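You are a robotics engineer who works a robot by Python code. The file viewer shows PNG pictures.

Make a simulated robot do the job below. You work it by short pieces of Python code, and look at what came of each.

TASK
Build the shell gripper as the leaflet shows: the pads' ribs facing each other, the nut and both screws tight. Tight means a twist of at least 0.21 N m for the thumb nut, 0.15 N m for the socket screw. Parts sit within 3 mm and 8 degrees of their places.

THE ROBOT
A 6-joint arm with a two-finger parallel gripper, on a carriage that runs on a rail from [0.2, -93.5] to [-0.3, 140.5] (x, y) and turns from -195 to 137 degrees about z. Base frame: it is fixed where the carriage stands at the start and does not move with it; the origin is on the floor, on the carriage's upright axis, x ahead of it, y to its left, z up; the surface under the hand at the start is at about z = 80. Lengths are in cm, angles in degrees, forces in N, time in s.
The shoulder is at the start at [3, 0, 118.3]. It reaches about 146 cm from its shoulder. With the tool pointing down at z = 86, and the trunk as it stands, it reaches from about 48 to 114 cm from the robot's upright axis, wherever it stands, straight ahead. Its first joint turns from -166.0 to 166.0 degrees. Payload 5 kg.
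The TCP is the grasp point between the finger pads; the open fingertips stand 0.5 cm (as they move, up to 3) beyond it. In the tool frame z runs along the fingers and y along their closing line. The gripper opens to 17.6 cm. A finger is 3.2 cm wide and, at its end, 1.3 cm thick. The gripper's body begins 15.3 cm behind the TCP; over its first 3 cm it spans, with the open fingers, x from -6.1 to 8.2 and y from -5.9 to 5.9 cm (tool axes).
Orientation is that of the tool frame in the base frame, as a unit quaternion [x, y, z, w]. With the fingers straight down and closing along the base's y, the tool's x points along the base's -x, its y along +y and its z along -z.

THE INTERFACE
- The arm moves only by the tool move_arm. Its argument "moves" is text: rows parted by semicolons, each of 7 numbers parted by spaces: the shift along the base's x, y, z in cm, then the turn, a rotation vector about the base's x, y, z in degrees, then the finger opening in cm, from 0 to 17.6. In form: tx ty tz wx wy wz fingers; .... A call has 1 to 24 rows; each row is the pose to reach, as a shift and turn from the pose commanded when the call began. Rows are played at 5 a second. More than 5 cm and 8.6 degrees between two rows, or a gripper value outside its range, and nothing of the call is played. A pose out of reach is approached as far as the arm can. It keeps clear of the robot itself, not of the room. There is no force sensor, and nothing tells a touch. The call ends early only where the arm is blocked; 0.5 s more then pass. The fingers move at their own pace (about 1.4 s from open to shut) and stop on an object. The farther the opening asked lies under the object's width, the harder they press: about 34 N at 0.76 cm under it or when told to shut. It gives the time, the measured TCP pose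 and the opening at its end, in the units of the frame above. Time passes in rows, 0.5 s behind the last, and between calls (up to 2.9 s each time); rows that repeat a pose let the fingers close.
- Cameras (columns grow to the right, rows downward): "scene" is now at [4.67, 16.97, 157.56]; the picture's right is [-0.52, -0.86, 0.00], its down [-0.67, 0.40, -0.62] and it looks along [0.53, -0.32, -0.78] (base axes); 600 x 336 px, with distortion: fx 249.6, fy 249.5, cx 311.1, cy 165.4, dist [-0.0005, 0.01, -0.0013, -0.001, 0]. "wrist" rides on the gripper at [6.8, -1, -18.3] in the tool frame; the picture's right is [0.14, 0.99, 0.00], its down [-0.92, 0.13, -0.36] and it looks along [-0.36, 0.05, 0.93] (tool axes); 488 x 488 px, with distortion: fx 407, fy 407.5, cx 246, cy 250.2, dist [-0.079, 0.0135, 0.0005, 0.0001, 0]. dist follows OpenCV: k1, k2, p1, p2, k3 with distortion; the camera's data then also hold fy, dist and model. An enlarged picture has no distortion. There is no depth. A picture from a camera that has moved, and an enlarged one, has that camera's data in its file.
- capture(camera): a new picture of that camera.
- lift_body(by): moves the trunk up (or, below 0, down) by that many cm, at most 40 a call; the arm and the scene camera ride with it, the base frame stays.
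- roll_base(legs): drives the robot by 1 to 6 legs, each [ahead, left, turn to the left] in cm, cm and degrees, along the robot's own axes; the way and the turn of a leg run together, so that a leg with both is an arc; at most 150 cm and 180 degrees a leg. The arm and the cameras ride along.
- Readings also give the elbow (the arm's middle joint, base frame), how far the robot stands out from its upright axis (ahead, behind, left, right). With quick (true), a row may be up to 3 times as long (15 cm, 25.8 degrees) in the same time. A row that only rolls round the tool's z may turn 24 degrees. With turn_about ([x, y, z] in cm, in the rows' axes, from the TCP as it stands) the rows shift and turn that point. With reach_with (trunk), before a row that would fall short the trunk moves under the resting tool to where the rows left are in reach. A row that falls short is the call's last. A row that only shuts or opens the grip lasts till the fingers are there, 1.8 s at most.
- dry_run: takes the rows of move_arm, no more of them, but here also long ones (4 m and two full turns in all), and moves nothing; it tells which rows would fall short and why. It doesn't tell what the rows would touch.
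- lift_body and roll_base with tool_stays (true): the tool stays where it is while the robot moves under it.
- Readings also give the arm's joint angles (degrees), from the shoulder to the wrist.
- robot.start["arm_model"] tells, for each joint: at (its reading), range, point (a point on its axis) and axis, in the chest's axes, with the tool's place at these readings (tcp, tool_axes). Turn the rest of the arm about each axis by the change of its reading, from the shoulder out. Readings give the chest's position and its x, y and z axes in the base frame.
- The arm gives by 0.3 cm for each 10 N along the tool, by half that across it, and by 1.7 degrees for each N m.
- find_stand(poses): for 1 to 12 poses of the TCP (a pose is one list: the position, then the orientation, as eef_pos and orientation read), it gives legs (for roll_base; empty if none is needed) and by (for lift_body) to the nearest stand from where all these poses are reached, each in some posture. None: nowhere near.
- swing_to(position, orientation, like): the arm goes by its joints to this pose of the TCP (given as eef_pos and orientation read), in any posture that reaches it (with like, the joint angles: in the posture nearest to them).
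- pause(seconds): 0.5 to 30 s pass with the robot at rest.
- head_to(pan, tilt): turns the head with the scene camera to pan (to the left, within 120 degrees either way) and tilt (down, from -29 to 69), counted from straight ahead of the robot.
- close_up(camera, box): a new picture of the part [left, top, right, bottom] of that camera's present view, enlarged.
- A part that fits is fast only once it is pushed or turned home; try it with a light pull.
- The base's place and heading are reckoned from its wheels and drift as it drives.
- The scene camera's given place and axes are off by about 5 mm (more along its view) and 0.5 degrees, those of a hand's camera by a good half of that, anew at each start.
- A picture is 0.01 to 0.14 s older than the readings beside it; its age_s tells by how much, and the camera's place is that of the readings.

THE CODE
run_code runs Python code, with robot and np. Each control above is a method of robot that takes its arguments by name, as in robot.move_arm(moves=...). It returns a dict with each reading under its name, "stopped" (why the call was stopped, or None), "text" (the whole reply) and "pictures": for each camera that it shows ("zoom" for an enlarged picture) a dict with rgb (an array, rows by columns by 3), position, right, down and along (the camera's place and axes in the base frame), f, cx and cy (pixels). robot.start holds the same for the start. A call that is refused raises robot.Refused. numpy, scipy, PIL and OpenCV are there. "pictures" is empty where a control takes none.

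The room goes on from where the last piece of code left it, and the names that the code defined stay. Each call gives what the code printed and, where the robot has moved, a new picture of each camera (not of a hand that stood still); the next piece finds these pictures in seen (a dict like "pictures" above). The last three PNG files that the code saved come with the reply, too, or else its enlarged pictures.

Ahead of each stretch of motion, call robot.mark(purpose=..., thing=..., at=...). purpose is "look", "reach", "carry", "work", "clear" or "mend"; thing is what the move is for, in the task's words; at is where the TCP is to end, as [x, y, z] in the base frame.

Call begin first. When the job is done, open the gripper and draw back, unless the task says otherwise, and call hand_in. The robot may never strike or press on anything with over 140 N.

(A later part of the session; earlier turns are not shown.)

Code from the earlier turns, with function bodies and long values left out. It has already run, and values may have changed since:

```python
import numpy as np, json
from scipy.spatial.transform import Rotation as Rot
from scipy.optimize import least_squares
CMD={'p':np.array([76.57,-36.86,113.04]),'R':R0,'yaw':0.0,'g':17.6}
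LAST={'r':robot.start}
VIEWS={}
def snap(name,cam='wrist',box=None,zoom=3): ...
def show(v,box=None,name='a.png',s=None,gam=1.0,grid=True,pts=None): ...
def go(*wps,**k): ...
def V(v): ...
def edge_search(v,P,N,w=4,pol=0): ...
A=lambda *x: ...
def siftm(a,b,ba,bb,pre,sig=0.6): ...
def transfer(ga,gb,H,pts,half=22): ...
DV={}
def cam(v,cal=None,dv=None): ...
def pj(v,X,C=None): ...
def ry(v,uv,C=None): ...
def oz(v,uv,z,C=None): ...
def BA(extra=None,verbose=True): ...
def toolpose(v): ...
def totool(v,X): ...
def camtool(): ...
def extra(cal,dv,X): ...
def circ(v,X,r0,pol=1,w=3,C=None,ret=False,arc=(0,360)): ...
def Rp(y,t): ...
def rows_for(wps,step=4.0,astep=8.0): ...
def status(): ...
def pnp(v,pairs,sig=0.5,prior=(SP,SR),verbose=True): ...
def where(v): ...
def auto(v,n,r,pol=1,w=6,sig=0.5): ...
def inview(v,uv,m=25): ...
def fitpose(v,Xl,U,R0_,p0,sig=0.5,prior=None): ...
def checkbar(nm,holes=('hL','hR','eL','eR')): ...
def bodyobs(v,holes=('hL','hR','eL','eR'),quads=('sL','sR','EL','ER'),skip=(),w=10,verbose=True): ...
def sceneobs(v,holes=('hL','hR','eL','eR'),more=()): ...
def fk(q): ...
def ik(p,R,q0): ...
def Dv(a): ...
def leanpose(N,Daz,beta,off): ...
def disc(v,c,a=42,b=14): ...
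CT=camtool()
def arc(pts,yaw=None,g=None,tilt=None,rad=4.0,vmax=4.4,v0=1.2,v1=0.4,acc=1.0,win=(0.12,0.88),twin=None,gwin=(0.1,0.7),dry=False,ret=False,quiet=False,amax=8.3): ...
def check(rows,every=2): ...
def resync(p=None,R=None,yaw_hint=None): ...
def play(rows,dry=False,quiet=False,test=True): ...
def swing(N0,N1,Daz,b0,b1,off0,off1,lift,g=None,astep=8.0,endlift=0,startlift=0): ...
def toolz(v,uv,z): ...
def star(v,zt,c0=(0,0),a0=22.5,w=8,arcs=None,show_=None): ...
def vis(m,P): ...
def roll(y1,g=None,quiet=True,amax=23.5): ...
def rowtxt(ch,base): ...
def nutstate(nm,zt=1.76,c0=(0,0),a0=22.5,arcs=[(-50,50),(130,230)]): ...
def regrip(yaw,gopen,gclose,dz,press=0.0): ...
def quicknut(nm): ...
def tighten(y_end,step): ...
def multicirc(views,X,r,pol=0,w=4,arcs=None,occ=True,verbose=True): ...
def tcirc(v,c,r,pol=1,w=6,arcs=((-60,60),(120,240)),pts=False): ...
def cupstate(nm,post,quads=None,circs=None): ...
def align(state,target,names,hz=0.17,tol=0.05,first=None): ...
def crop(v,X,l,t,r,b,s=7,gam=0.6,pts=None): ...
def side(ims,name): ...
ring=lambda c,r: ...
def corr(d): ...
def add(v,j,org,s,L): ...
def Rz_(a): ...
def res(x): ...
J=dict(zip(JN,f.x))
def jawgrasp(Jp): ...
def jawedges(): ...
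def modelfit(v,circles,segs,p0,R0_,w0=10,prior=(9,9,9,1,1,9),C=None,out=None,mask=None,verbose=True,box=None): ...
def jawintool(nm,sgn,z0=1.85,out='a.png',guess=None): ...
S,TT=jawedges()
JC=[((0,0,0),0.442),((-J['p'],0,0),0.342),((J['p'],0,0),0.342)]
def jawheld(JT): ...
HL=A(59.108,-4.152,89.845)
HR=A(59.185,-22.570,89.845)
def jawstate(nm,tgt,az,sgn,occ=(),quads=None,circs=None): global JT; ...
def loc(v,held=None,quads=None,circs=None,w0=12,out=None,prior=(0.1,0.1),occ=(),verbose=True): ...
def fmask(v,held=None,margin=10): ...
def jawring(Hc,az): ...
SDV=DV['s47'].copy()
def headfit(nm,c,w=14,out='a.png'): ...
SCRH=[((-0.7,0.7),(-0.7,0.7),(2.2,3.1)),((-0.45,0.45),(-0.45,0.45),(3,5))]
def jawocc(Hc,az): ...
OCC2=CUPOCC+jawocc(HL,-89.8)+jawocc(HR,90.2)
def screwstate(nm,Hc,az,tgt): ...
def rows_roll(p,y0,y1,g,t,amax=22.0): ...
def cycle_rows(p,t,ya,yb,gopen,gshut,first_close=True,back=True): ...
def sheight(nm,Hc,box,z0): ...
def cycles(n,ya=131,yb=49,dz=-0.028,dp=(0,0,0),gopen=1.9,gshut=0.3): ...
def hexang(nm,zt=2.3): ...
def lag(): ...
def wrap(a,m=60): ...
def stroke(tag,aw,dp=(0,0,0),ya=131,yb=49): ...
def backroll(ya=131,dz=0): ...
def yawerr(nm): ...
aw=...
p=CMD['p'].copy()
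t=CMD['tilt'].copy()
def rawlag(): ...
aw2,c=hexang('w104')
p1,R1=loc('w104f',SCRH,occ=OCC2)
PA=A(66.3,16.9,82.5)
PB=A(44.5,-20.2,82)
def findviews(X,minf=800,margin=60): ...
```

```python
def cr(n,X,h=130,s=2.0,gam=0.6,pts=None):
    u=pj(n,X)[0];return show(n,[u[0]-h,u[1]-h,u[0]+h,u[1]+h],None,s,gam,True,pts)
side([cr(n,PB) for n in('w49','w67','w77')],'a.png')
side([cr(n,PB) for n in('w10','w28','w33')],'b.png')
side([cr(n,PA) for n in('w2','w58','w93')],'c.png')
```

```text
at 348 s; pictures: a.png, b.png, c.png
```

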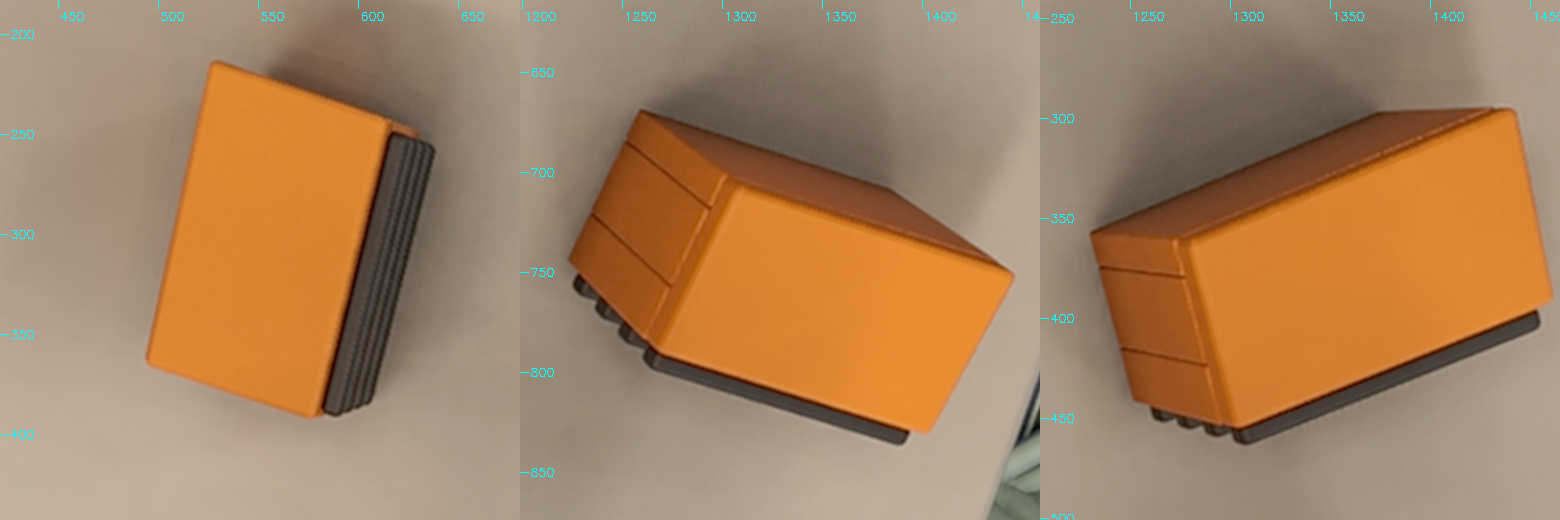

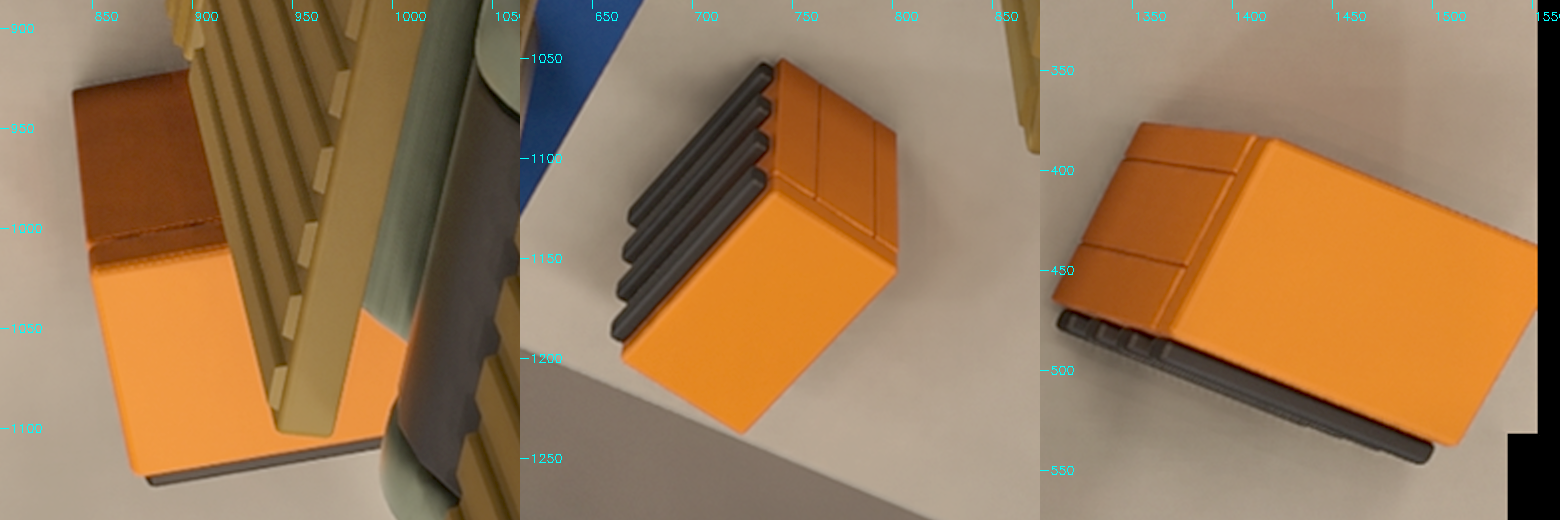

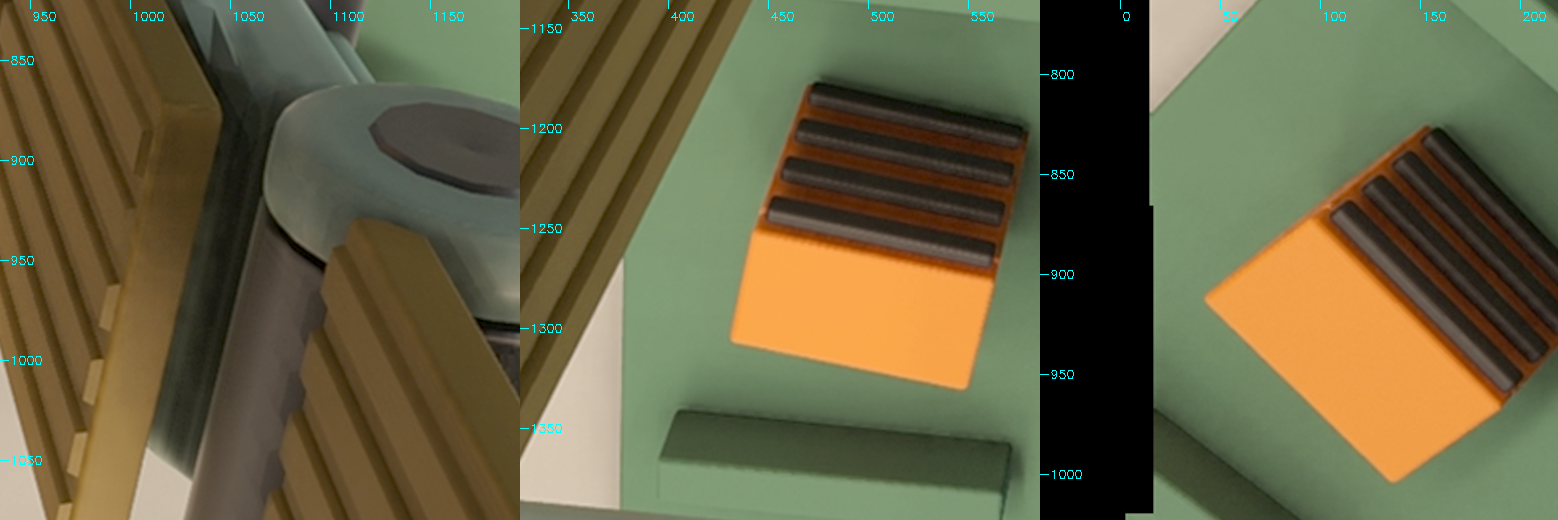

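```python
# pad frame: origin top centre, b toward ribs (azimuth az), a = b turned -90
def padR(az): return Rz_(az-90) if isinstance(Rz_(0),np.ndarray) else Rz_(az-90).as_matrix()
def padP(q,c,az): return np.atleast_2d(q)@padR(az).T+c
obs=[('w49',(1,-1,0),(526.5,212.5)),('w49',(1,1,0),(616,242.5)),('w49',(-1,1,0),(581,392.5)),('w49',(-1,-1,0),(493,364)),
('w67',(1,-1,1),(1259.5,668.5)),('w67',(1,1,1),(1222.5,744)),('w67',(-1,-1,0),(1447,750.5)),('w67',(-1,1,0),(1403,831)),('w67',(-1,-1,1),(1384,707)),
('w77',(1,-1,1),(1229.5,357)),('w77',(1,1,1),(1252,441.5)),('w77',(-1,-1,0),(1442.5,294)),('w77',(-1,1,0),(1462,389)),('w77',(-1,-1,1),(1374,297)),
('w28',(1,1,1),(744,1049.5)),('w28',(1,-1,1),(802,1087)),('w28',(1,-1,0),(803,1154)),('w28',(-1,-1,0),(725.5,1238.5)),('w28',(-1,1,0),(664,1199)),
('s105b',(1,1,0),(109.7,86.3)),('s105b',(1,-1,0),(147.5,75)),('s105b',(-1,-1,0),(178.5,123)),('s105b',(-1,-1,1),(171,165.5)),('s105b',(-1,1,1),(133.5,176.5))]
def res(x):
    return np.concatenate([pj(v,padP(A(s[0]*x[4],s[1]*x[5],-s[2]*x[6]),x[:3],x[3]))[0]-uv for v,s,uv in obs])
f=least_squares(res,[44.5,-20.2,83.3,84,1.8,1.05,3.5],loss='soft_l1');xB=f.x;print(xB,np.round(res(xB).reshape(-1,2),1).tolist())
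def onend(v,uv,x,sgn=1):
    o,dd=ry(v,uv);R=padR(x[3]);ol=(o-x[:3])@R;dl=dd@R;return ol+dl*(sgn*x[4]-ol[0])/dl[0]
for v,uvs in(('w67',[(1253,684.5),(1293.5,717),(1235.5,721),(1274,757)]),('w77',[(1235,374),(1276,379),(1245,414.5),(1287,423)]),('w28',[(763.5,1063),(762,1119),(791,1082),(790.5,1138)]),('w33',[(1346,394.5),(1400,402),(1325.5,437),(1376,448)])):
    print(v,[np.round(onend(v,uv,xB),2).tolist() for uv in uvs])
```

```text
[ 44.25  -19.985  83.214  80.481   1.86    1.129   3.484] [[-33.5, 151.5], [-38.5, 148.6], [31.7, -150.0], [31.8, -151.0], [-2.0, 0.4], [-0.2, 0.4], [-1.2, -0.2], [-0.4, -0.3], [-1.9, 0.7], [0.1, 0.2], [0.7, -0.7], [-1.5, -0.5], [-0.5, 0.9], [-1.4, -0.8], [-0.1, 1.4], [-0.7, 1.3], [-0.5, 4.9], [0.5, 2.2], [0.0, 4.1], [0.0, 0.4], [-0.2, 0.5], [0.2, 0.9], [-0.5, 0.1], [-0.1, 0.8]]
w67 [[1.86, -0.72, -3.33], [1.86, -0.72, -0.48], [1.86, 0.37, -3.36], [1.86, 0.39, -0.49]]
w77 [[1.86, -0.69, -3.43], [1.86, -0.69, -0.57], [1.86, 0.41, -3.52], [1.86, 0.4, -0.61]]
w28 [[1.86, 0.37, -3.52], [1.86, 0.35, -0.65], [1.86, -0.72, -3.46], [1.86, -0.7, -0.62]]
w33 [[1.86, -0.67, -3.42], [1.86, -0.69, -0.54], [1.86, 0.4, -3.38], [1.86, 0.38, -0.55]]
at 348 s; pictures: none, as the robot has not moved
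```

```python
obs=[(v,((-s[0],s[1],s[2]) if v=='w49' else s),uv) for v,s,uv in obs]
f=least_squares(res,xB,loss='soft_l1');xB=f.x;print(xB,np.round(res(xB).reshape(-1,2),1).tolist())
def padedges(c,R,L,W,H,o,seams=True,b1=-0.69,b2=0.38,lid=0.52,ribs=False):
    ol=(o-c)@R;S_=[]
    vs={'t':ol[2]>0,'a+':ol[0]>L+.5,'a-':ol[0]<-L-.5,'b+':ol[1]>W+.5,'b-':ol[1]<-W-.5}
    for s in(1,-1):
        S_.append(((s*L,-W,0),(s*L,W,0)));
    S_.append(((-L,-W,0),(L,-W,0)));S_.append(((-L,W,0),(L,W,0)))
    for s,k in((1,'a+'),(-1,'a-')):
        if vs[k]:
            S_.append(((s*L,-W,-H),(s*L,W,-H)));S_.append(((s*L,-W,0),(s*L,-W,-H)))
        elif vs['b-']: S_.append(((s*L,-W,0),(s*L,-W,-H)))
        elif vs['b+']: S_.append(((s*L,W,0),(s*L,W,-H)))
    if vs['b-']: S_.append(((-L,-W,-H),(L,-W,-H)))
    return S_
def padfit(views,x0,free=(0,1,2,3,4,5,6),ws=(4,3,2,2),prior=0.04,out=None):
    x=np.array(x0,float);free=list(free);sh={v:np.zeros(2) for v in views};t=np.linspace(0.1,0.9,16)[:,None]
    def pts(x,v,Sg):
        Q=np.vstack([A(*a)+(A(*b)-A(*a))*t for a,b in Sg])*x[4:7];return padP(Q,x[:3],x[3])
    Sg={v:[(tuple(np.array(a)/x[4:7]),tuple(np.array(b)/x[4:7])) for a,b in padedges(x[:3],padR(x[3]),*x[4:7],cam(v)[0])] for v in views}
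    for w in ws:
        D={}
        for v in views:
            P=pj(v,pts(x,v,Sg[v]))+sh[v];Pr=P.reshape(-1,16,2);Tt=np.repeat(Pr[:,-1]-Pr[:,0],16,0);N=np.c_[Tt[:,1],-Tt[:,0]];N/=np.linalg.norm(N,axis=1)[:,None]
            H_,W_=V(v)['rgb'].shape[:2];ok=(P[:,0]>8)&(P[:,1]>8)&(P[:,0]<W_-8)&(P[:,1]<H_-8)
            if v[0]=='w': ok&=vis(fmask(v,margin=5),P)
            E,s=edge_search(v,P[ok],N[ok],w);idx=np.where(ok)[0][s>1.5];D[v]=(idx,E[s>1.5],N[idx])
        def rs(z):
            xx=x.copy();xx[free]=z[:len(free)];o=[]
            for i,v in enumerate(views):
                s_=z[len(free)+2*i:len(free)+2*i+2];idx,E,N=D[v];e=((pj(v,pts(xx,v,Sg[v]))[idx]+s_-E)*N).sum(1)/0.5
                o+=[np.sign(e)*np.sqrt(np.log1p(e*e))*0.5,s_/(prior*V(v)['f']/np.linalg.norm(cam(v)[0]-x[:3]))]
            return np.concatenate(o)
        z=least_squares(rs,np.r_[x[free],np.concatenate([sh[v] for v in views])+1e-3]).x;x[free]=z[:len(free)]
        for i,v in enumerate(views): sh[v]=z[len(free)+2*i:len(free)+2*i+2]
    print('pad',x,{v:np.round(sh[v],1).tolist() for v in views})
    if out: side([cr(v,x[:3]-[0,0,1.5],h=110,s=1.8,pts=pj(v,pts(x,v,Sg[v]))+sh[v]) for v in views[:4]],out)
    return x,sh
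xB,shB=padfit(['w49','w67','w77','w28','w33','w64','w68','w53','s105b'],xB,out='a.png')
obsA=[('w58',(1,-1,0),(430.5,1307)),('w58',(-1,-1,0),(549,1331.5)),('w93',(1,-1,0),(41.5,912)),('w93',(-1,-1,0),(136,1005)),('s105a',(1,-1,0),(128.3,98.5)),('s105a',(1,1,0),(171.5,86)),('s105a',(-1,-1,1),(160.5,190)),('s105a',(-1,1,1),(203.5,177))]
obsA=[(v,(-s[0],s[1],s[2]),uv) for v,s,uv in obsA]
def resA(z): return np.concatenate([pj(v,padP(A(s[0]*xB[4],s[1]*xB[5],-s[2]*xB[6]),z[:3],z[3]))[0]-uv for v,s,uv in obsA])
z=least_squares(resA,[66.3,16.9,83.6,-90]).x;print(z,np.round(resA(z),1))
xA,shA=padfit(['w58','w93','s105a','w60','w24'],np.r_[z,xB[4:]],free=(0,1,2,3),out='b.png')
```

```text
[ 44.248 -19.975  83.165  80.211   1.883   1.136   3.422] [[-0.5, -0.5], [-1.9, -0.4], [-3.1, -0.4], [0.1, 0.4], [-2.2, 0.2], [-1.0, 0.6], [-1.2, -0.1], [-1.1, 0.0], [-0.8, 1.5], [-0.3, 0.2], [0.0, 0.0], [-1.1, -0.5], [-0.4, 1.5], [0.2, -0.9], [0.2, 1.0], [-0.3, 1.4], [-0.1, 3.6], [-0.4, 1.5], [-0.9, 3.0], [-0.4, 0.8], [-0.3, 1.0], [0.2, 2.0], [-0.4, 0.4], [-0.4, 1.0]]
pad [ 44.256 -19.95   83.219  79.98    1.886   1.141   3.431] {'w49': [0.3, 0.3], 'w67': [0.9, -1.5], 'w77': [-0.8, -0.8], 'w28': [0.8, -1.9], 'w33': [-0.5, -0.6], 'w64': [0.3, -1.1], 'w68': [4.5, 0.7], 'w53': [0.3, 0.1], 's105b': [0.4, -0.2]}
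[ 64.77   16.666  83.603 -97.563] [ 0.3 -0.7 -0.2 -0.4  0.   0.4  0.2  0.2 -0.6 -0.3  0.1 -0.4 -0.7 -0.1 -0.3 -0.3]
pad [ 64.782  16.647  83.615 -97.386   1.886   1.141   3.431] {'w58': [0.3, 0.2], 'w93': [-0.2, -0.2], 's105a': [-0.0, 0.4], 'w60': [0.2, -0.2], 'w24': [0.0, 0.0]}
at 348 s; pictures: a.png, b.png
```

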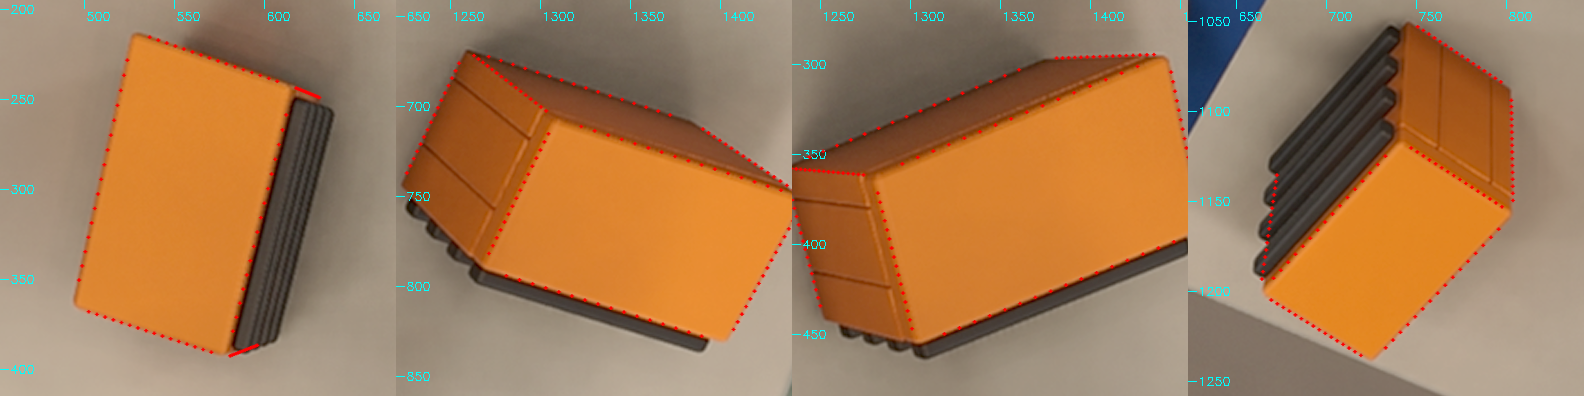

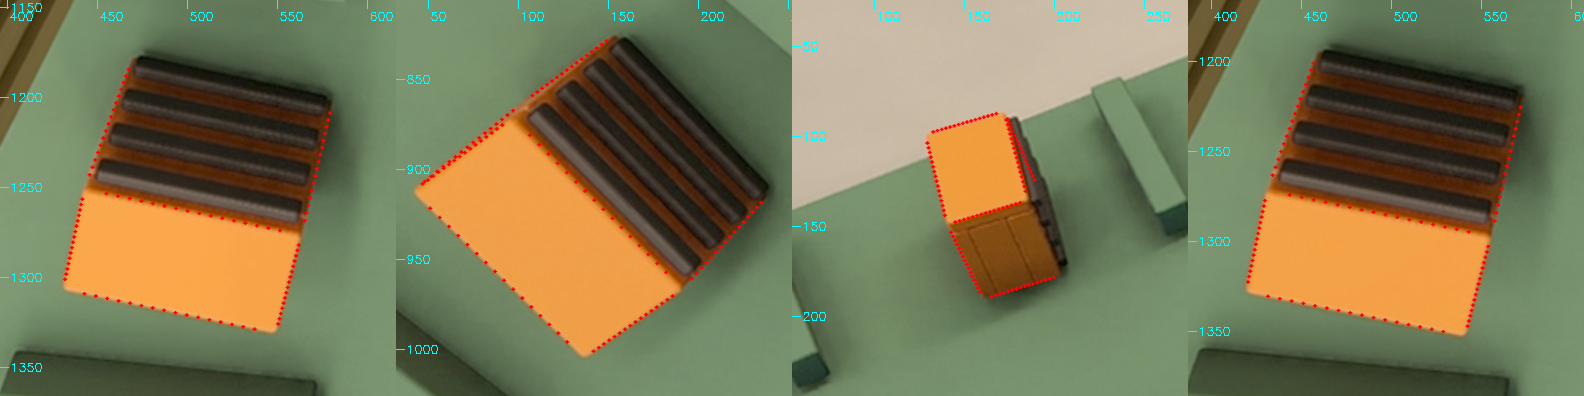

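```python
for v,uvs in(('w67',[(1253,684.5),(1293.5,717),(1235.5,721),(1274,757)]),('w77',[(1235,374),(1276,379),(1245,414.5),(1287,423)]),('w28',[(763.5,1063),(762,1119),(791,1082),(790.5,1138)]),('w33',[(1346,394.5),(1400,402),(1325.5,437),(1376,448)])):
    print(v,[np.round(onend(v,np.array(uv)-shB[v],xB),2).tolist() for uv in uvs])
p=CMD['p'].copy();t=CMD['tilt'].copy()
robot.mark(purpose='clear',thing='socket screw',at=list(p))
play([(p,49,2.0,t)])
snap('w106');p2,R2=loc('w106',SCRH,occ=OCC2)
print('spring-back deg',Rot.from_matrix(R2@R1.T).as_rotvec(degrees=True),'lag',lag())
GA=padP(A(0,0.135,0),xA[:3],xA[3])[0]+[0,0,0.55];yA=xA[3]+90
print(GA,yA)
robot.mark(purpose='reach',thing='pad',at=list(GA))
arc([p+[0,0,4.2],A(GA[0]-1,GA[1]-5,96),A(*GA[:2],91),GA+[0,0,0.6]],yaw=yA,g=5.2,tilt=[0,0],rad=3.5,win=(0.2,0.75),gwin=(0.2,0.6))
snap('w107');where('w107')
show('w107',None,'a.png',s=0.65,gam=0.7,pts=pj('w107',padP([(a*xA[4],b*xA[5],-c*xA[6]) for a in(1,-1) for b in(1,-1) for c in(0,1)],xA[:3],xA[3])))
```

```text
w67 [[1.89, -0.7, -3.3], [1.89, -0.71, -0.45], [1.89, 0.39, -3.31], [1.89, 0.4, -0.44]]
w77 [[1.89, -0.7, -3.32], [1.89, -0.7, -0.48], [1.89, 0.39, -3.38], [1.89, 0.38, -0.49]]
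w28 [[1.89, 0.39, -3.34], [1.89, 0.38, -0.5], [1.89, -0.69, -3.3], [1.89, -0.67, -0.47]]
w33 [[1.89, -0.67, -3.33], [1.89, -0.69, -0.46], [1.89, 0.4, -3.27], [1.89, 0.38, -0.45]]
t 348.9 cmd [59.02  -3.992 94.301] yaw 49.00 g 2.00 tilt [-0.35  0.1 ] | meas-cmd [-0.22  -0.188  0.209] rot [ 0.028 -0.498  0.032] gap 1.95 j [3.8, 18.6, 0.0, 126.2, -0.5, 34.8, -52.6]
loc w106 [ 0.021 -0.114 -0.095 -0.106 -0.045 -0.07 ] n 281 / 298 med 0.38 in 0.81
tool [58.922 -4.137 94.38 ] -cmd [-0.099 -0.145  0.079] rot-cmd [ 0.14  -0.615  0.044]
spring-back deg [ 0.036  0.12  -0.397] lag 0.03163943520312224
[64.764 16.514 84.165] -7.385609441307722
t 352.4 cmd [64.764 16.514 84.765] yaw -7.39 g 5.20 tilt [0. 0.] | meas-cmd [-0.164 -0.104 -0.095] rot [-0.015 -0.229 -0.067] gap 5.15 j [-15.2, 30.6, 0.0, 120.4, -0.1, 28.9, 22.5]
tool [64.563 16.378 84.748] -cmd [-0.202 -0.135 -0.017] rot-cmd [ 0.044 -0.233 -0.049]
at 352 s; pictures: scene, wrist, a.png
```

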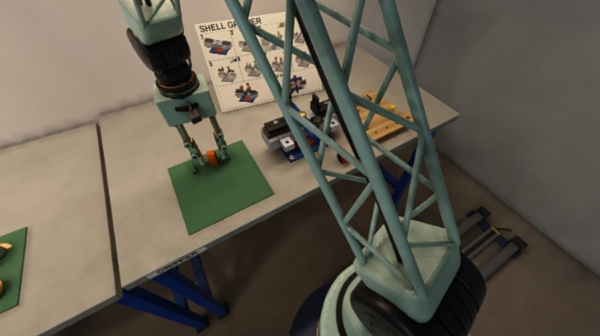

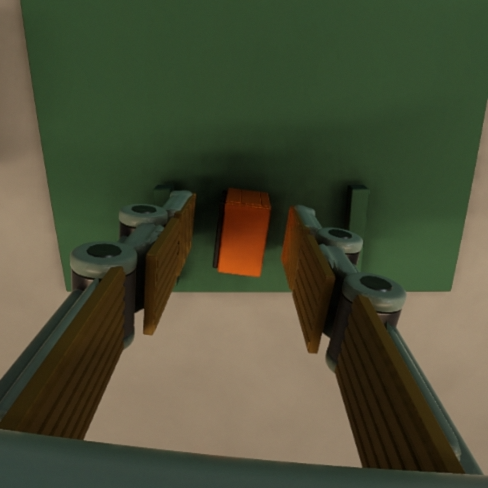

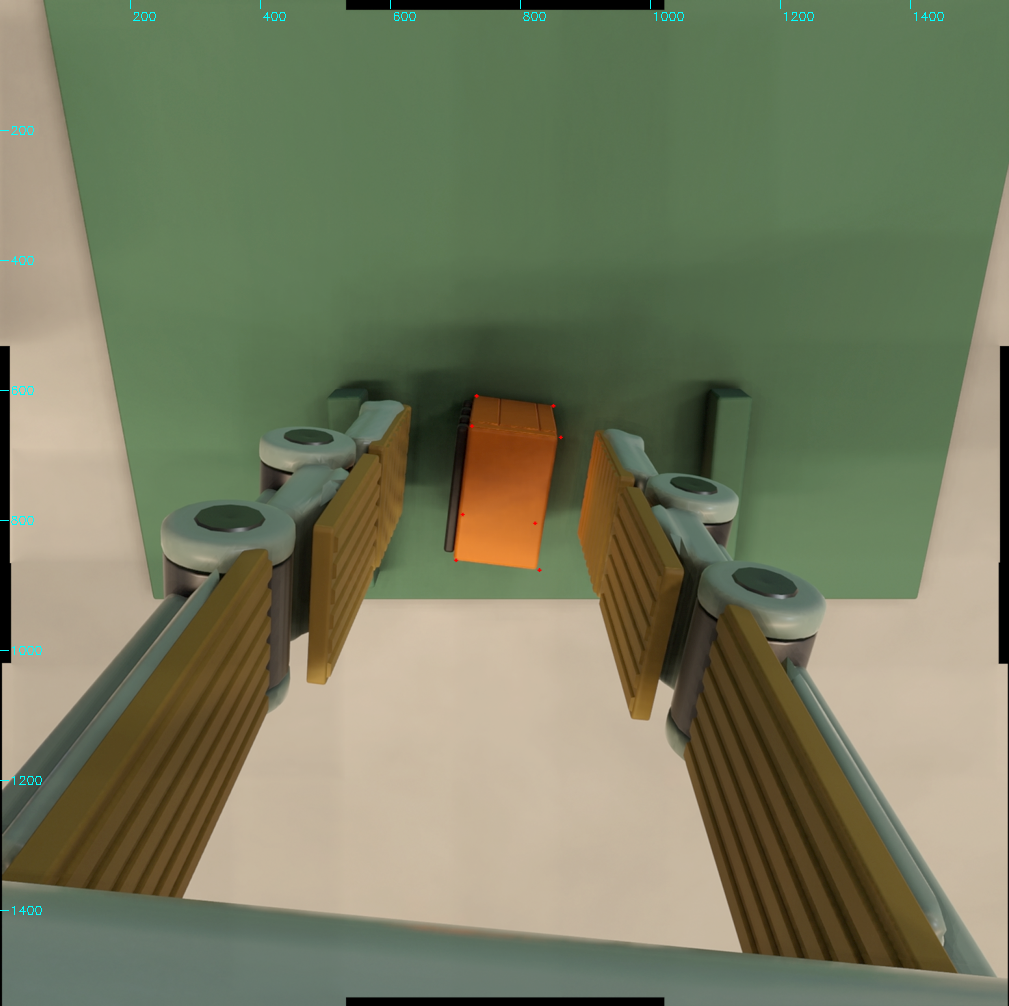

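```python
PL,PW,PH=xB[4:7];SB1,SB2=-0.69,0.39
def padsegs(s):   # s: sign of a of the end face that the camera sees
    return [((s*PL,-PW,-PH),(s*PL,PW,-PH)),((s*PL,-PW,0),(s*PL,-PW,-PH)),((-s*PL,-PW,0),(-s*PL,PW,0)),((-PL,-PW,0),(PL,-PW,0)),((-PL,PW,0),(PL,PW,0)),((s*PL,PW,0),(s*PL,PW,-PH))]
pT,RT=toolpose('w107')
cT=(xA[:3]-pT)@RT;RpT=RT.T@padR(xA[3])
cT,RpT=modelfit('w107',[],padsegs(1),cT,RpT,w0=6,prior=(9,9,0.05,0.2,0.2,9),C=CT,out='a.png')
print(cT,RpT, 'grip centre in tool',cT+RpT@A(0,0.135,0))
e=RT@(cT+RpT@A(0,0.135,0)-A(0,0,0.55));print(e)
go(dict(d=[*corr(e),e[2]],g=4.0),dict(g=0.5),dict(g=0.5))
snap('w108');show('w108',[500,450,1050,1000],'b.png',s=1.6,gam=0.6)
```

```text
fit [-0.001 -0.078  0.022 -0.218  0.058  0.154] n 150 med 0.10 in 0.99
[-0.179  0.216  1.156] [[ 1.     0.002 -0.005]
 [ 0.002 -1.    -0.003]
 [-0.005  0.003 -1.   ]] grip centre in tool [-0.178  0.081  1.156]
[ 0.19   0.057 -0.605]
t 353.4 cmd [64.916 16.559 84.16 ] yaw -7.39 g 0.50 tilt [0. 0.] | meas-cmd [-0.016 -0.079 -0.03 ] rot [-0.007 -0.114 -0.067] gap 2.61 j [-15.2, 31.2, 0.0, 120.3, -0.1, 28.3, 22.5]
at 353 s; pictures: scene, wrist, a.png, b.png
```

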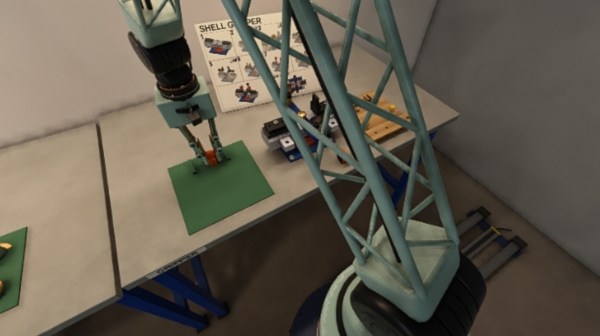

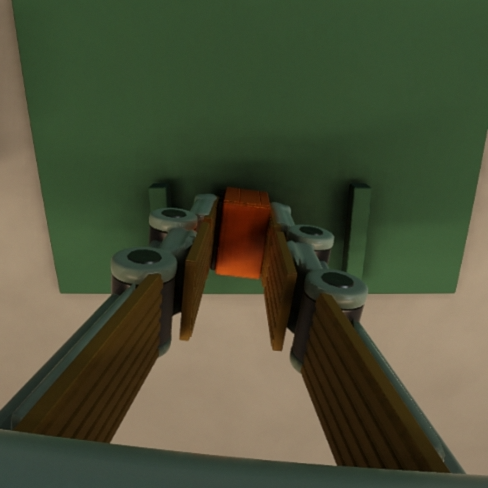

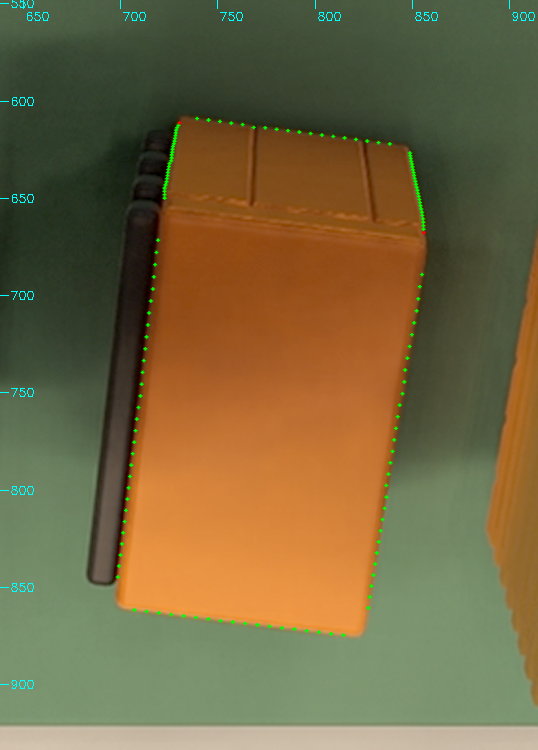

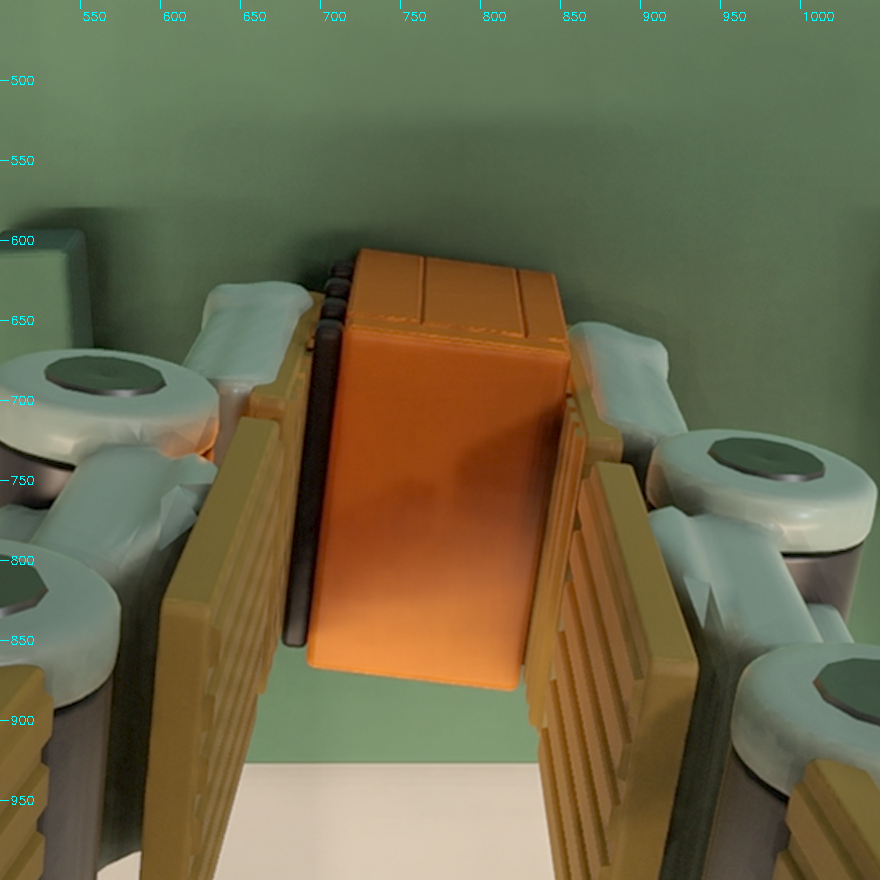

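```python
def padinhand(nm,c0,R0_,s,out=None,prior=(9,9,0.04,1,0.5,9)):
    sg=padsegs(s)+[((s*PL,b,-0.5),(s*PL,b,-PH)) for b in()]
    m=np.zeros(V(nm)['rgb'].shape[:2],np.uint8)
    c,R=modelfit(nm,[],sg,c0,R0_,w0=6,prior=prior,C=CT,out=out,mask=m)
    print('pad in tool',c,'rot',Rot.from_matrix(R@np.diag([s,-s,-1]).T).as_rotvec(degrees=True));return c,R
cA,RA=padinhand('w108',A(0,0.16,0.55),np.diag([1.,-1,-1]),1,'a.png')
print(J if 'J' in globals() else None); print(JC,S,TT)
def tenon(Hc,az,u0=3.73,u1=4.65,hw=1.36,z=4.76):
    R=np.array([[np.cos(np.radians(az)),-np.sin(np.radians(az)),0],[np.sin(np.radians(az)),np.cos(np.radians(az)),0],[0,0,1]])
    return np.array([(u0,-hw,z),(u1,-hw,z),(u1,hw,z),(u0,hw,z)])@R.T+A(*Hc[:2],91.225)
TN=tenon(HL,-89.8);print(TN)
side([cr(n,TN.mean(0),h=130,s=2.0,gam=0.45,pts=pj(n,TN)) for n in('w106','w104f','w98')],'b.png')
snap('s109','scene',[270,88,335,125],6);DV['s109']=SDV
show('s109',None,'c.png',s=2.5,gam=0.5,pts=pj('s109',np.vstack([TN,tenon(HR,90.2)])))
```

```text
fit [ 0.009 -0.025 -0.082 -0.091  0.347  0.022] n 137 med 0.13 in 0.88
pad in tool [0.009 0.135 0.468] rot [-0.091  0.347  0.022]
{'u0': -3.187, 'u1': np.float64(3.411189717424508), 'u2': np.float64(4.947723319386622), 'W': 1.99, 'T': np.float64(1.353639450881952), 'H1': np.float64(1.9843128978612354), 't1': np.float64(3.7295899828351575), 't2': np.float64(4.647756191102625), 'Wt': np.float64(1.356364296393662), 'H2': np.float64(4.762403224482373), 'p': np.float64(1.992909081156832)}
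[((0, 0, 0), 0.442), ((np.float64(-1.992909081156832), 0, 0), 0.342), ((np.float64(1.992909081156832), 0, 0), 0.342)] [((-3.187, -1.99, 0), (-3.187, 1.99, 0)), ((-3.187, 1.99, 0), (1.8, 1.99, 0)), ((-3.187, -1.99, 0), (1.8, -1.99, 0))] [((np.float64(3.7295899828351575), np.float64(-1.356364296393662), np.float64(4.762403224482373)), (np.float64(4.647756191102625), np.float64(-1.356364296393662), np.float64(4.762403224482373))), ((np.float64(4.647756191102625), np.float64(-1.356364296393662), np.float64(4.762403224482373)), (np.float64(4.647756191102625), np.float64(1.356364296393662), np.float64(4.762403224482373))), ((np.float64(4.647756191102625), np.float64(1.356364296393662), np.float64(4.762403224482373)), (np.float64(3.7295899828351575), np.float64(1.356364296393662), np.float64(4.762403224482373))), ((np.float64(3.7295899828351575), np.float64(1.356364296393662), np.float64(4.762403224482373)), (np.float64(3.7295899828351575), np.float64(-1.356364296393662), np.float64(4.762403224482373)))]
[[57.761 -7.887 95.985]
 [57.764 -8.807 95.985]
 [60.484 -8.797 95.985]
 [60.481 -7.877 95.985]]
at 353 s; pictures: a.png, b.png, c.png
```

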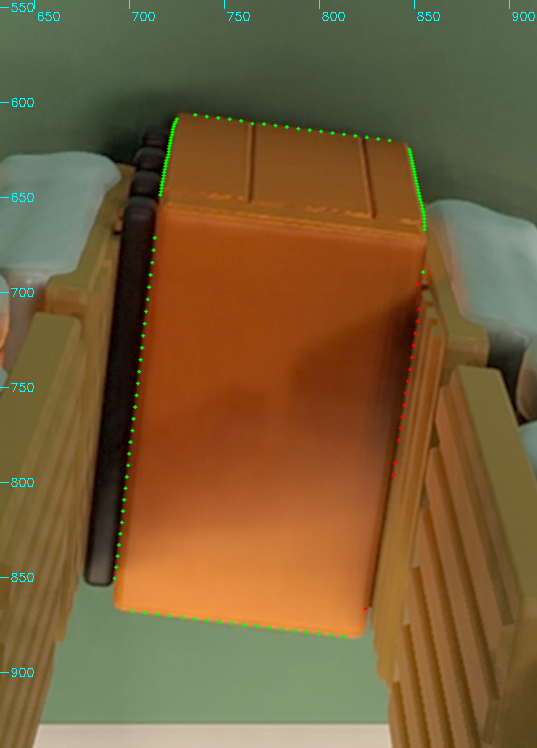

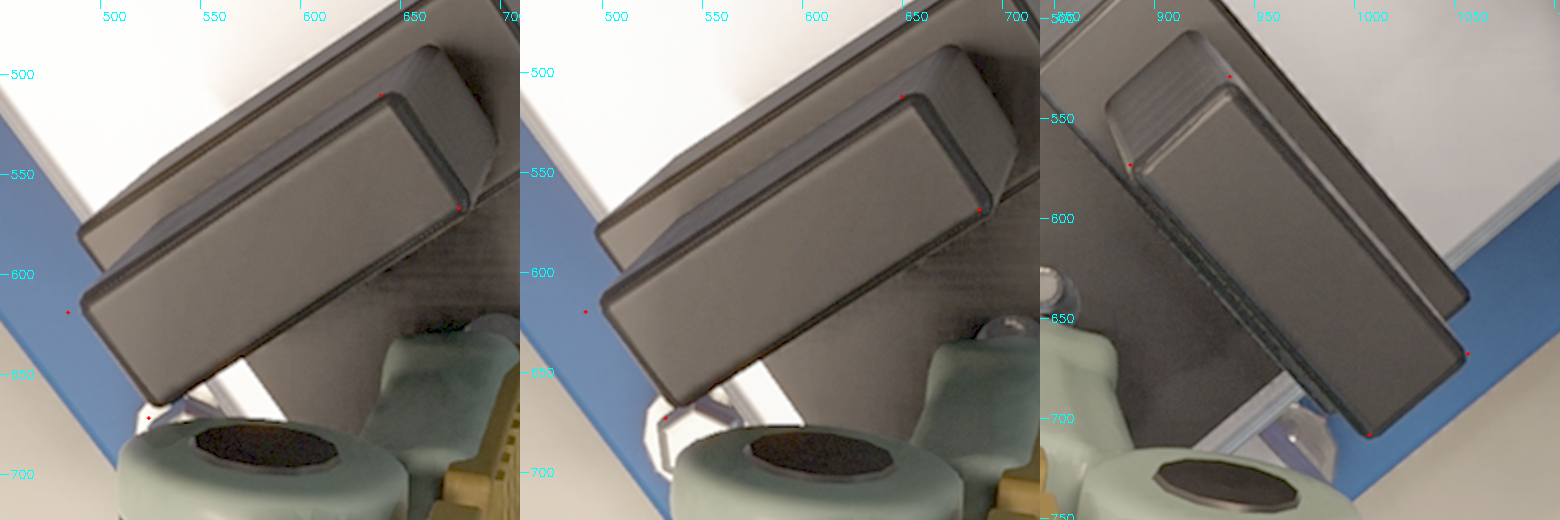

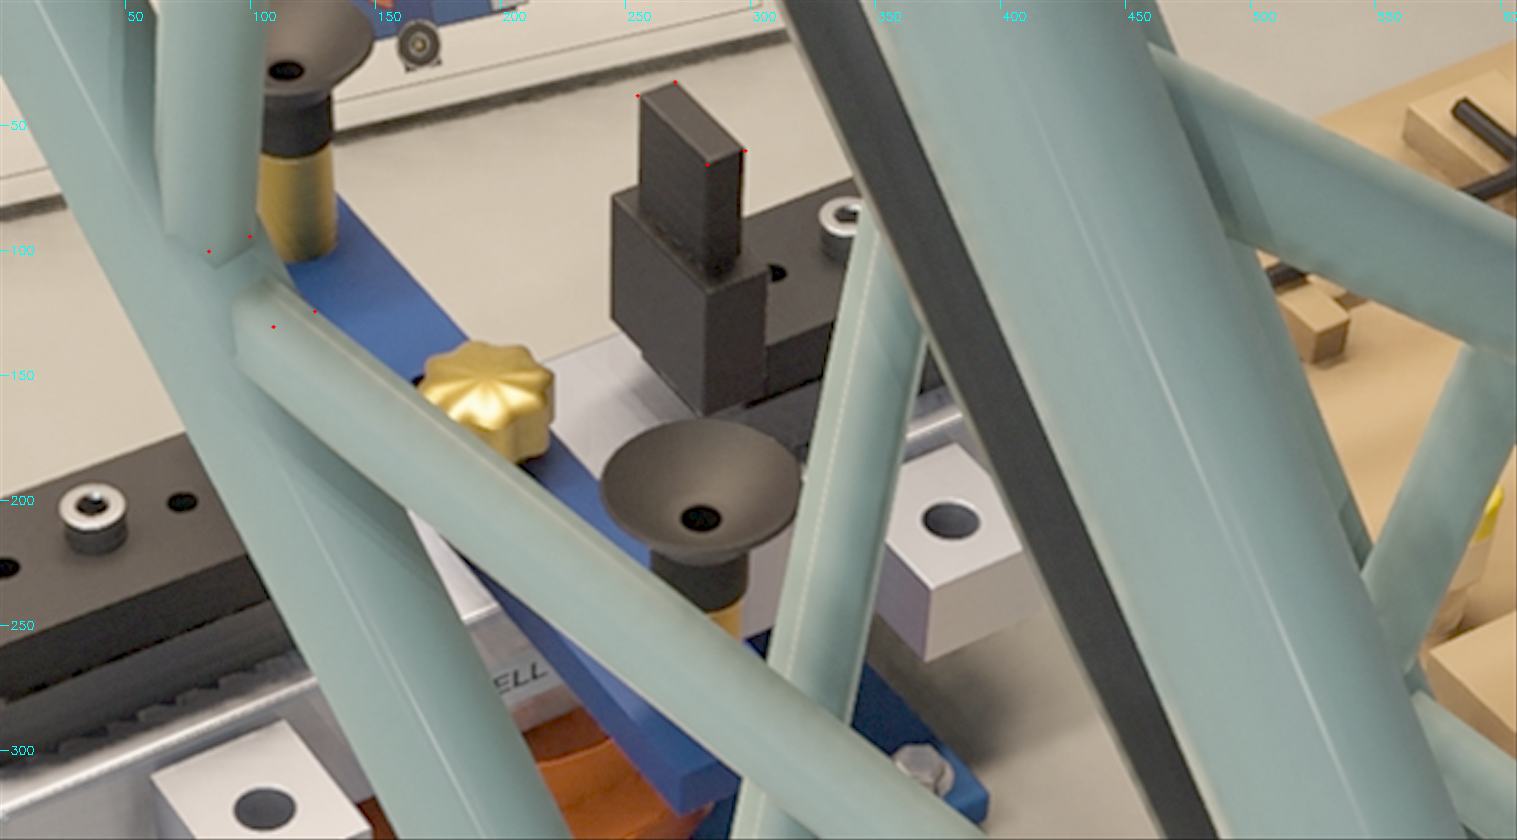

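```python
def Rm(az): 
    c,s=np.cos(np.radians(az)),np.sin(np.radians(az));return np.array([[c,-s,0],[s,c,0],[0,0,1]])
def tenfit(v,c0,az,out=None,held=None):
    o=(cam(v)[0]-c0)@Rm(az);hu,hv=0.46,1.36;sg=[]
    for s in(1,-1):
        f=o[0]*s>hu   # face seen -> use the top bevel's upper edge
        sg.append(((s*(hu-(0.05 if f else 0.005)),-hv,0 if f else -0.04),(s*(hu-(0.05 if f else 0.005)),hv,0 if f else -0.04)))
        f=o[1]*s>hv
        sg.append(((-hu,s*(hv-(0.05 if f else 0.005)),0 if f else -0.04),(hu,s*(hv-(0.05 if f else 0.005)),0 if f else -0.04)))
    c,R=modelfit(v,[],sg,c0,Rm(az),w0=8,prior=(9,9,0.005,0.05,0.05,9),out=out,mask=fmask(v,held,margin=5),verbose=False)
    print(v,c,np.degrees(np.arctan2(R[1,0],R[0,0])));return c,np.degrees(np.arctan2(R[1,0],R[0,0]))
TLc=TN.mean(0)+[-0.08,0,0]
for v in('w98','w99','w104f','w106'): tenfit(v,TLc,-89.8,out='a.png' if v=='w106' else None)
TRc=tenon(HR,90.2).mean(0);print(TRc)
for v in('w86','w87','w88','w89','w78'): tenfit(v,TRc,90.2,out='b.png' if v=='w88' else None)
```

```text
w98 [59.048 -8.396 95.985] -89.74647447057477
w99 [59.102 -8.331 95.985] -89.1817275770455
w104f [59.051 -8.319 95.985] -90.31827792987832
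w106 [59.066 -8.325 95.985] -90.33008952250702
[ 59.17  -18.38   95.985]
w86 [ 59.17  -18.38   95.985] 90.2
w87 [ 59.227 -18.391  95.985] 91.62536291417106
Traceback (most recent call last):
  File "code128", line 15, in <module>
    for v in('w86','w87','w88','w89','w78'): tenfit(v,TRc,90.2,out='b.png' if v=='w88' else None)
                                             ~~~~~~^^^^^^^^^^^^^^^^^^^^^^^^^^^^^^^^^^^^^^^^^^^^^^
  File "code128", line 10, in tenfit
    c,R=modelfit(v,[],sg,c0,Rm(az),w0=8,prior=(9,9,0.005,0.05,0.05,9),out=out,mask=fmask(v,held,margin=5),verbose=False)
        ~~~~~~~~^^^^^^^^^^^^^^^^^^^^^^^^^^^^^^^^^^^^^^^^^^^^^^^^^^^^^^^^^^^^^^^^^^^^^^^^^^^^^^^^^^^^^^^^^^^^^^^^^^^^^^^^
  File "code82", line 31, in modelfit
    l,t=E.min(0)-60;r,b=E.max(0)+60;show(v,box or [l,t,r,b],out,gam=0.6,s=750/max(r-l,b-t),pts=[(*p_,255,0,0) if abs(x_)>1 else (*p_,0,255,0) for p_,x_ in zip(E,e)])
        ~~~~~^^^
ValueError: zero-size array to reduction operation minimum which has no identity
at 353 s; pictures: a.png
```

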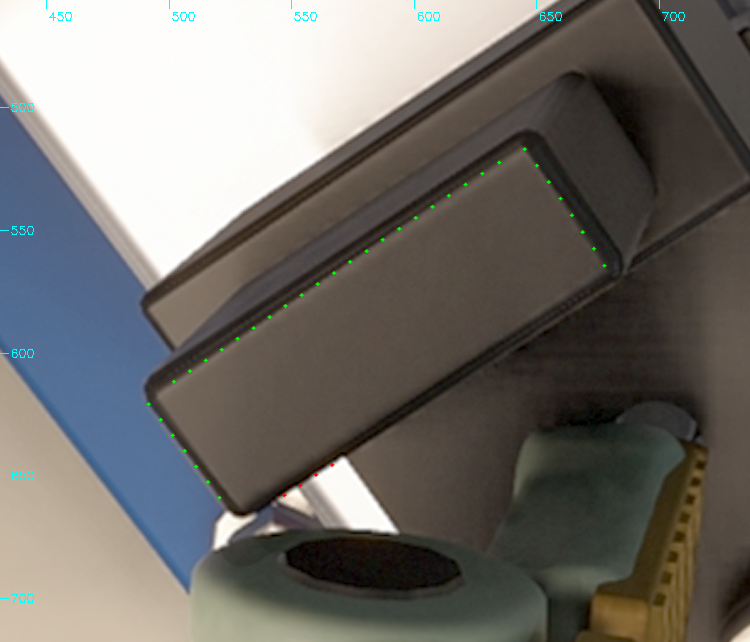

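```python
TLc=A(59.05,-8.34,95.985)
MA=cA+RA@A(0,-0.15,-PH);print(MA)
tg=TLc-Rp(-0.3,[0,0]).apply(MA)
robot.mark(purpose='carry',thing='pad',at=list(tg-[0,0,2.8]))
p=CMD['p'].copy()
arc([p+[0,0,7],A(61,2,104.8),tg+[0,0,4.6],tg+[0,0,3.2]],yaw=-0.3,rad=5,v0=1.0,v1=0.35)
PADH=[((-2,2),(-1.35,1.35),(0.3,4.0))]
snap('w110');pT,RT=loc('w110',PADH,occ=OCC2,out='a.png')
cA,RA=padinhand('w110',cA,RA,1)
show('w110',[550,450,1000,950],'b.png',s=1.8,gam=0.45,pts=pj('w110',tenon(HL,-89.8)-tenon(HL,-89.8).mean(0)+TLc))
print('mouth-tenon',pT+RT@(cA+RA@A(0,-0.15,-PH))-TLc,'pad rot',Rot.from_matrix(RT@RA@padR(-90.3).T).as_rotvec(degrees=True))
```

```text
[0.029 0.29  3.899]
t 356.7 cmd [ 59.078  -8.631 103.084] yaw -0.30 g 0.50 tilt [0. 0.] | meas-cmd [-0.118 -0.099  0.086] rot [-0.23  -0.229  0.185] gap 2.61 j [8.5, 13.2, 0.0, 120.2, -0.3, 46.3, -8.4]
loc w110 [-0.022  0.093 -0.08   0.035 -0.045 -0.066] n 327 / 343 med 0.22 in 0.93
tool [ 59.008  -8.681 103.235] -cmd [-0.07  -0.051  0.151] rot-cmd [-0.326 -0.182  0.262]
fit [-0.018  0.003  0.047  0.404  0.04   0.107] n 141 med 0.16 in 0.98
pad in tool [-0.009  0.137  0.515] rot [0.313 0.386 0.13 ]
mouth-tenon [-0.042 -0.095  3.302] pad rot [-0.638  0.205  0.13 ]
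at 357 s; pictures: scene, wrist, a.png, b.png
```

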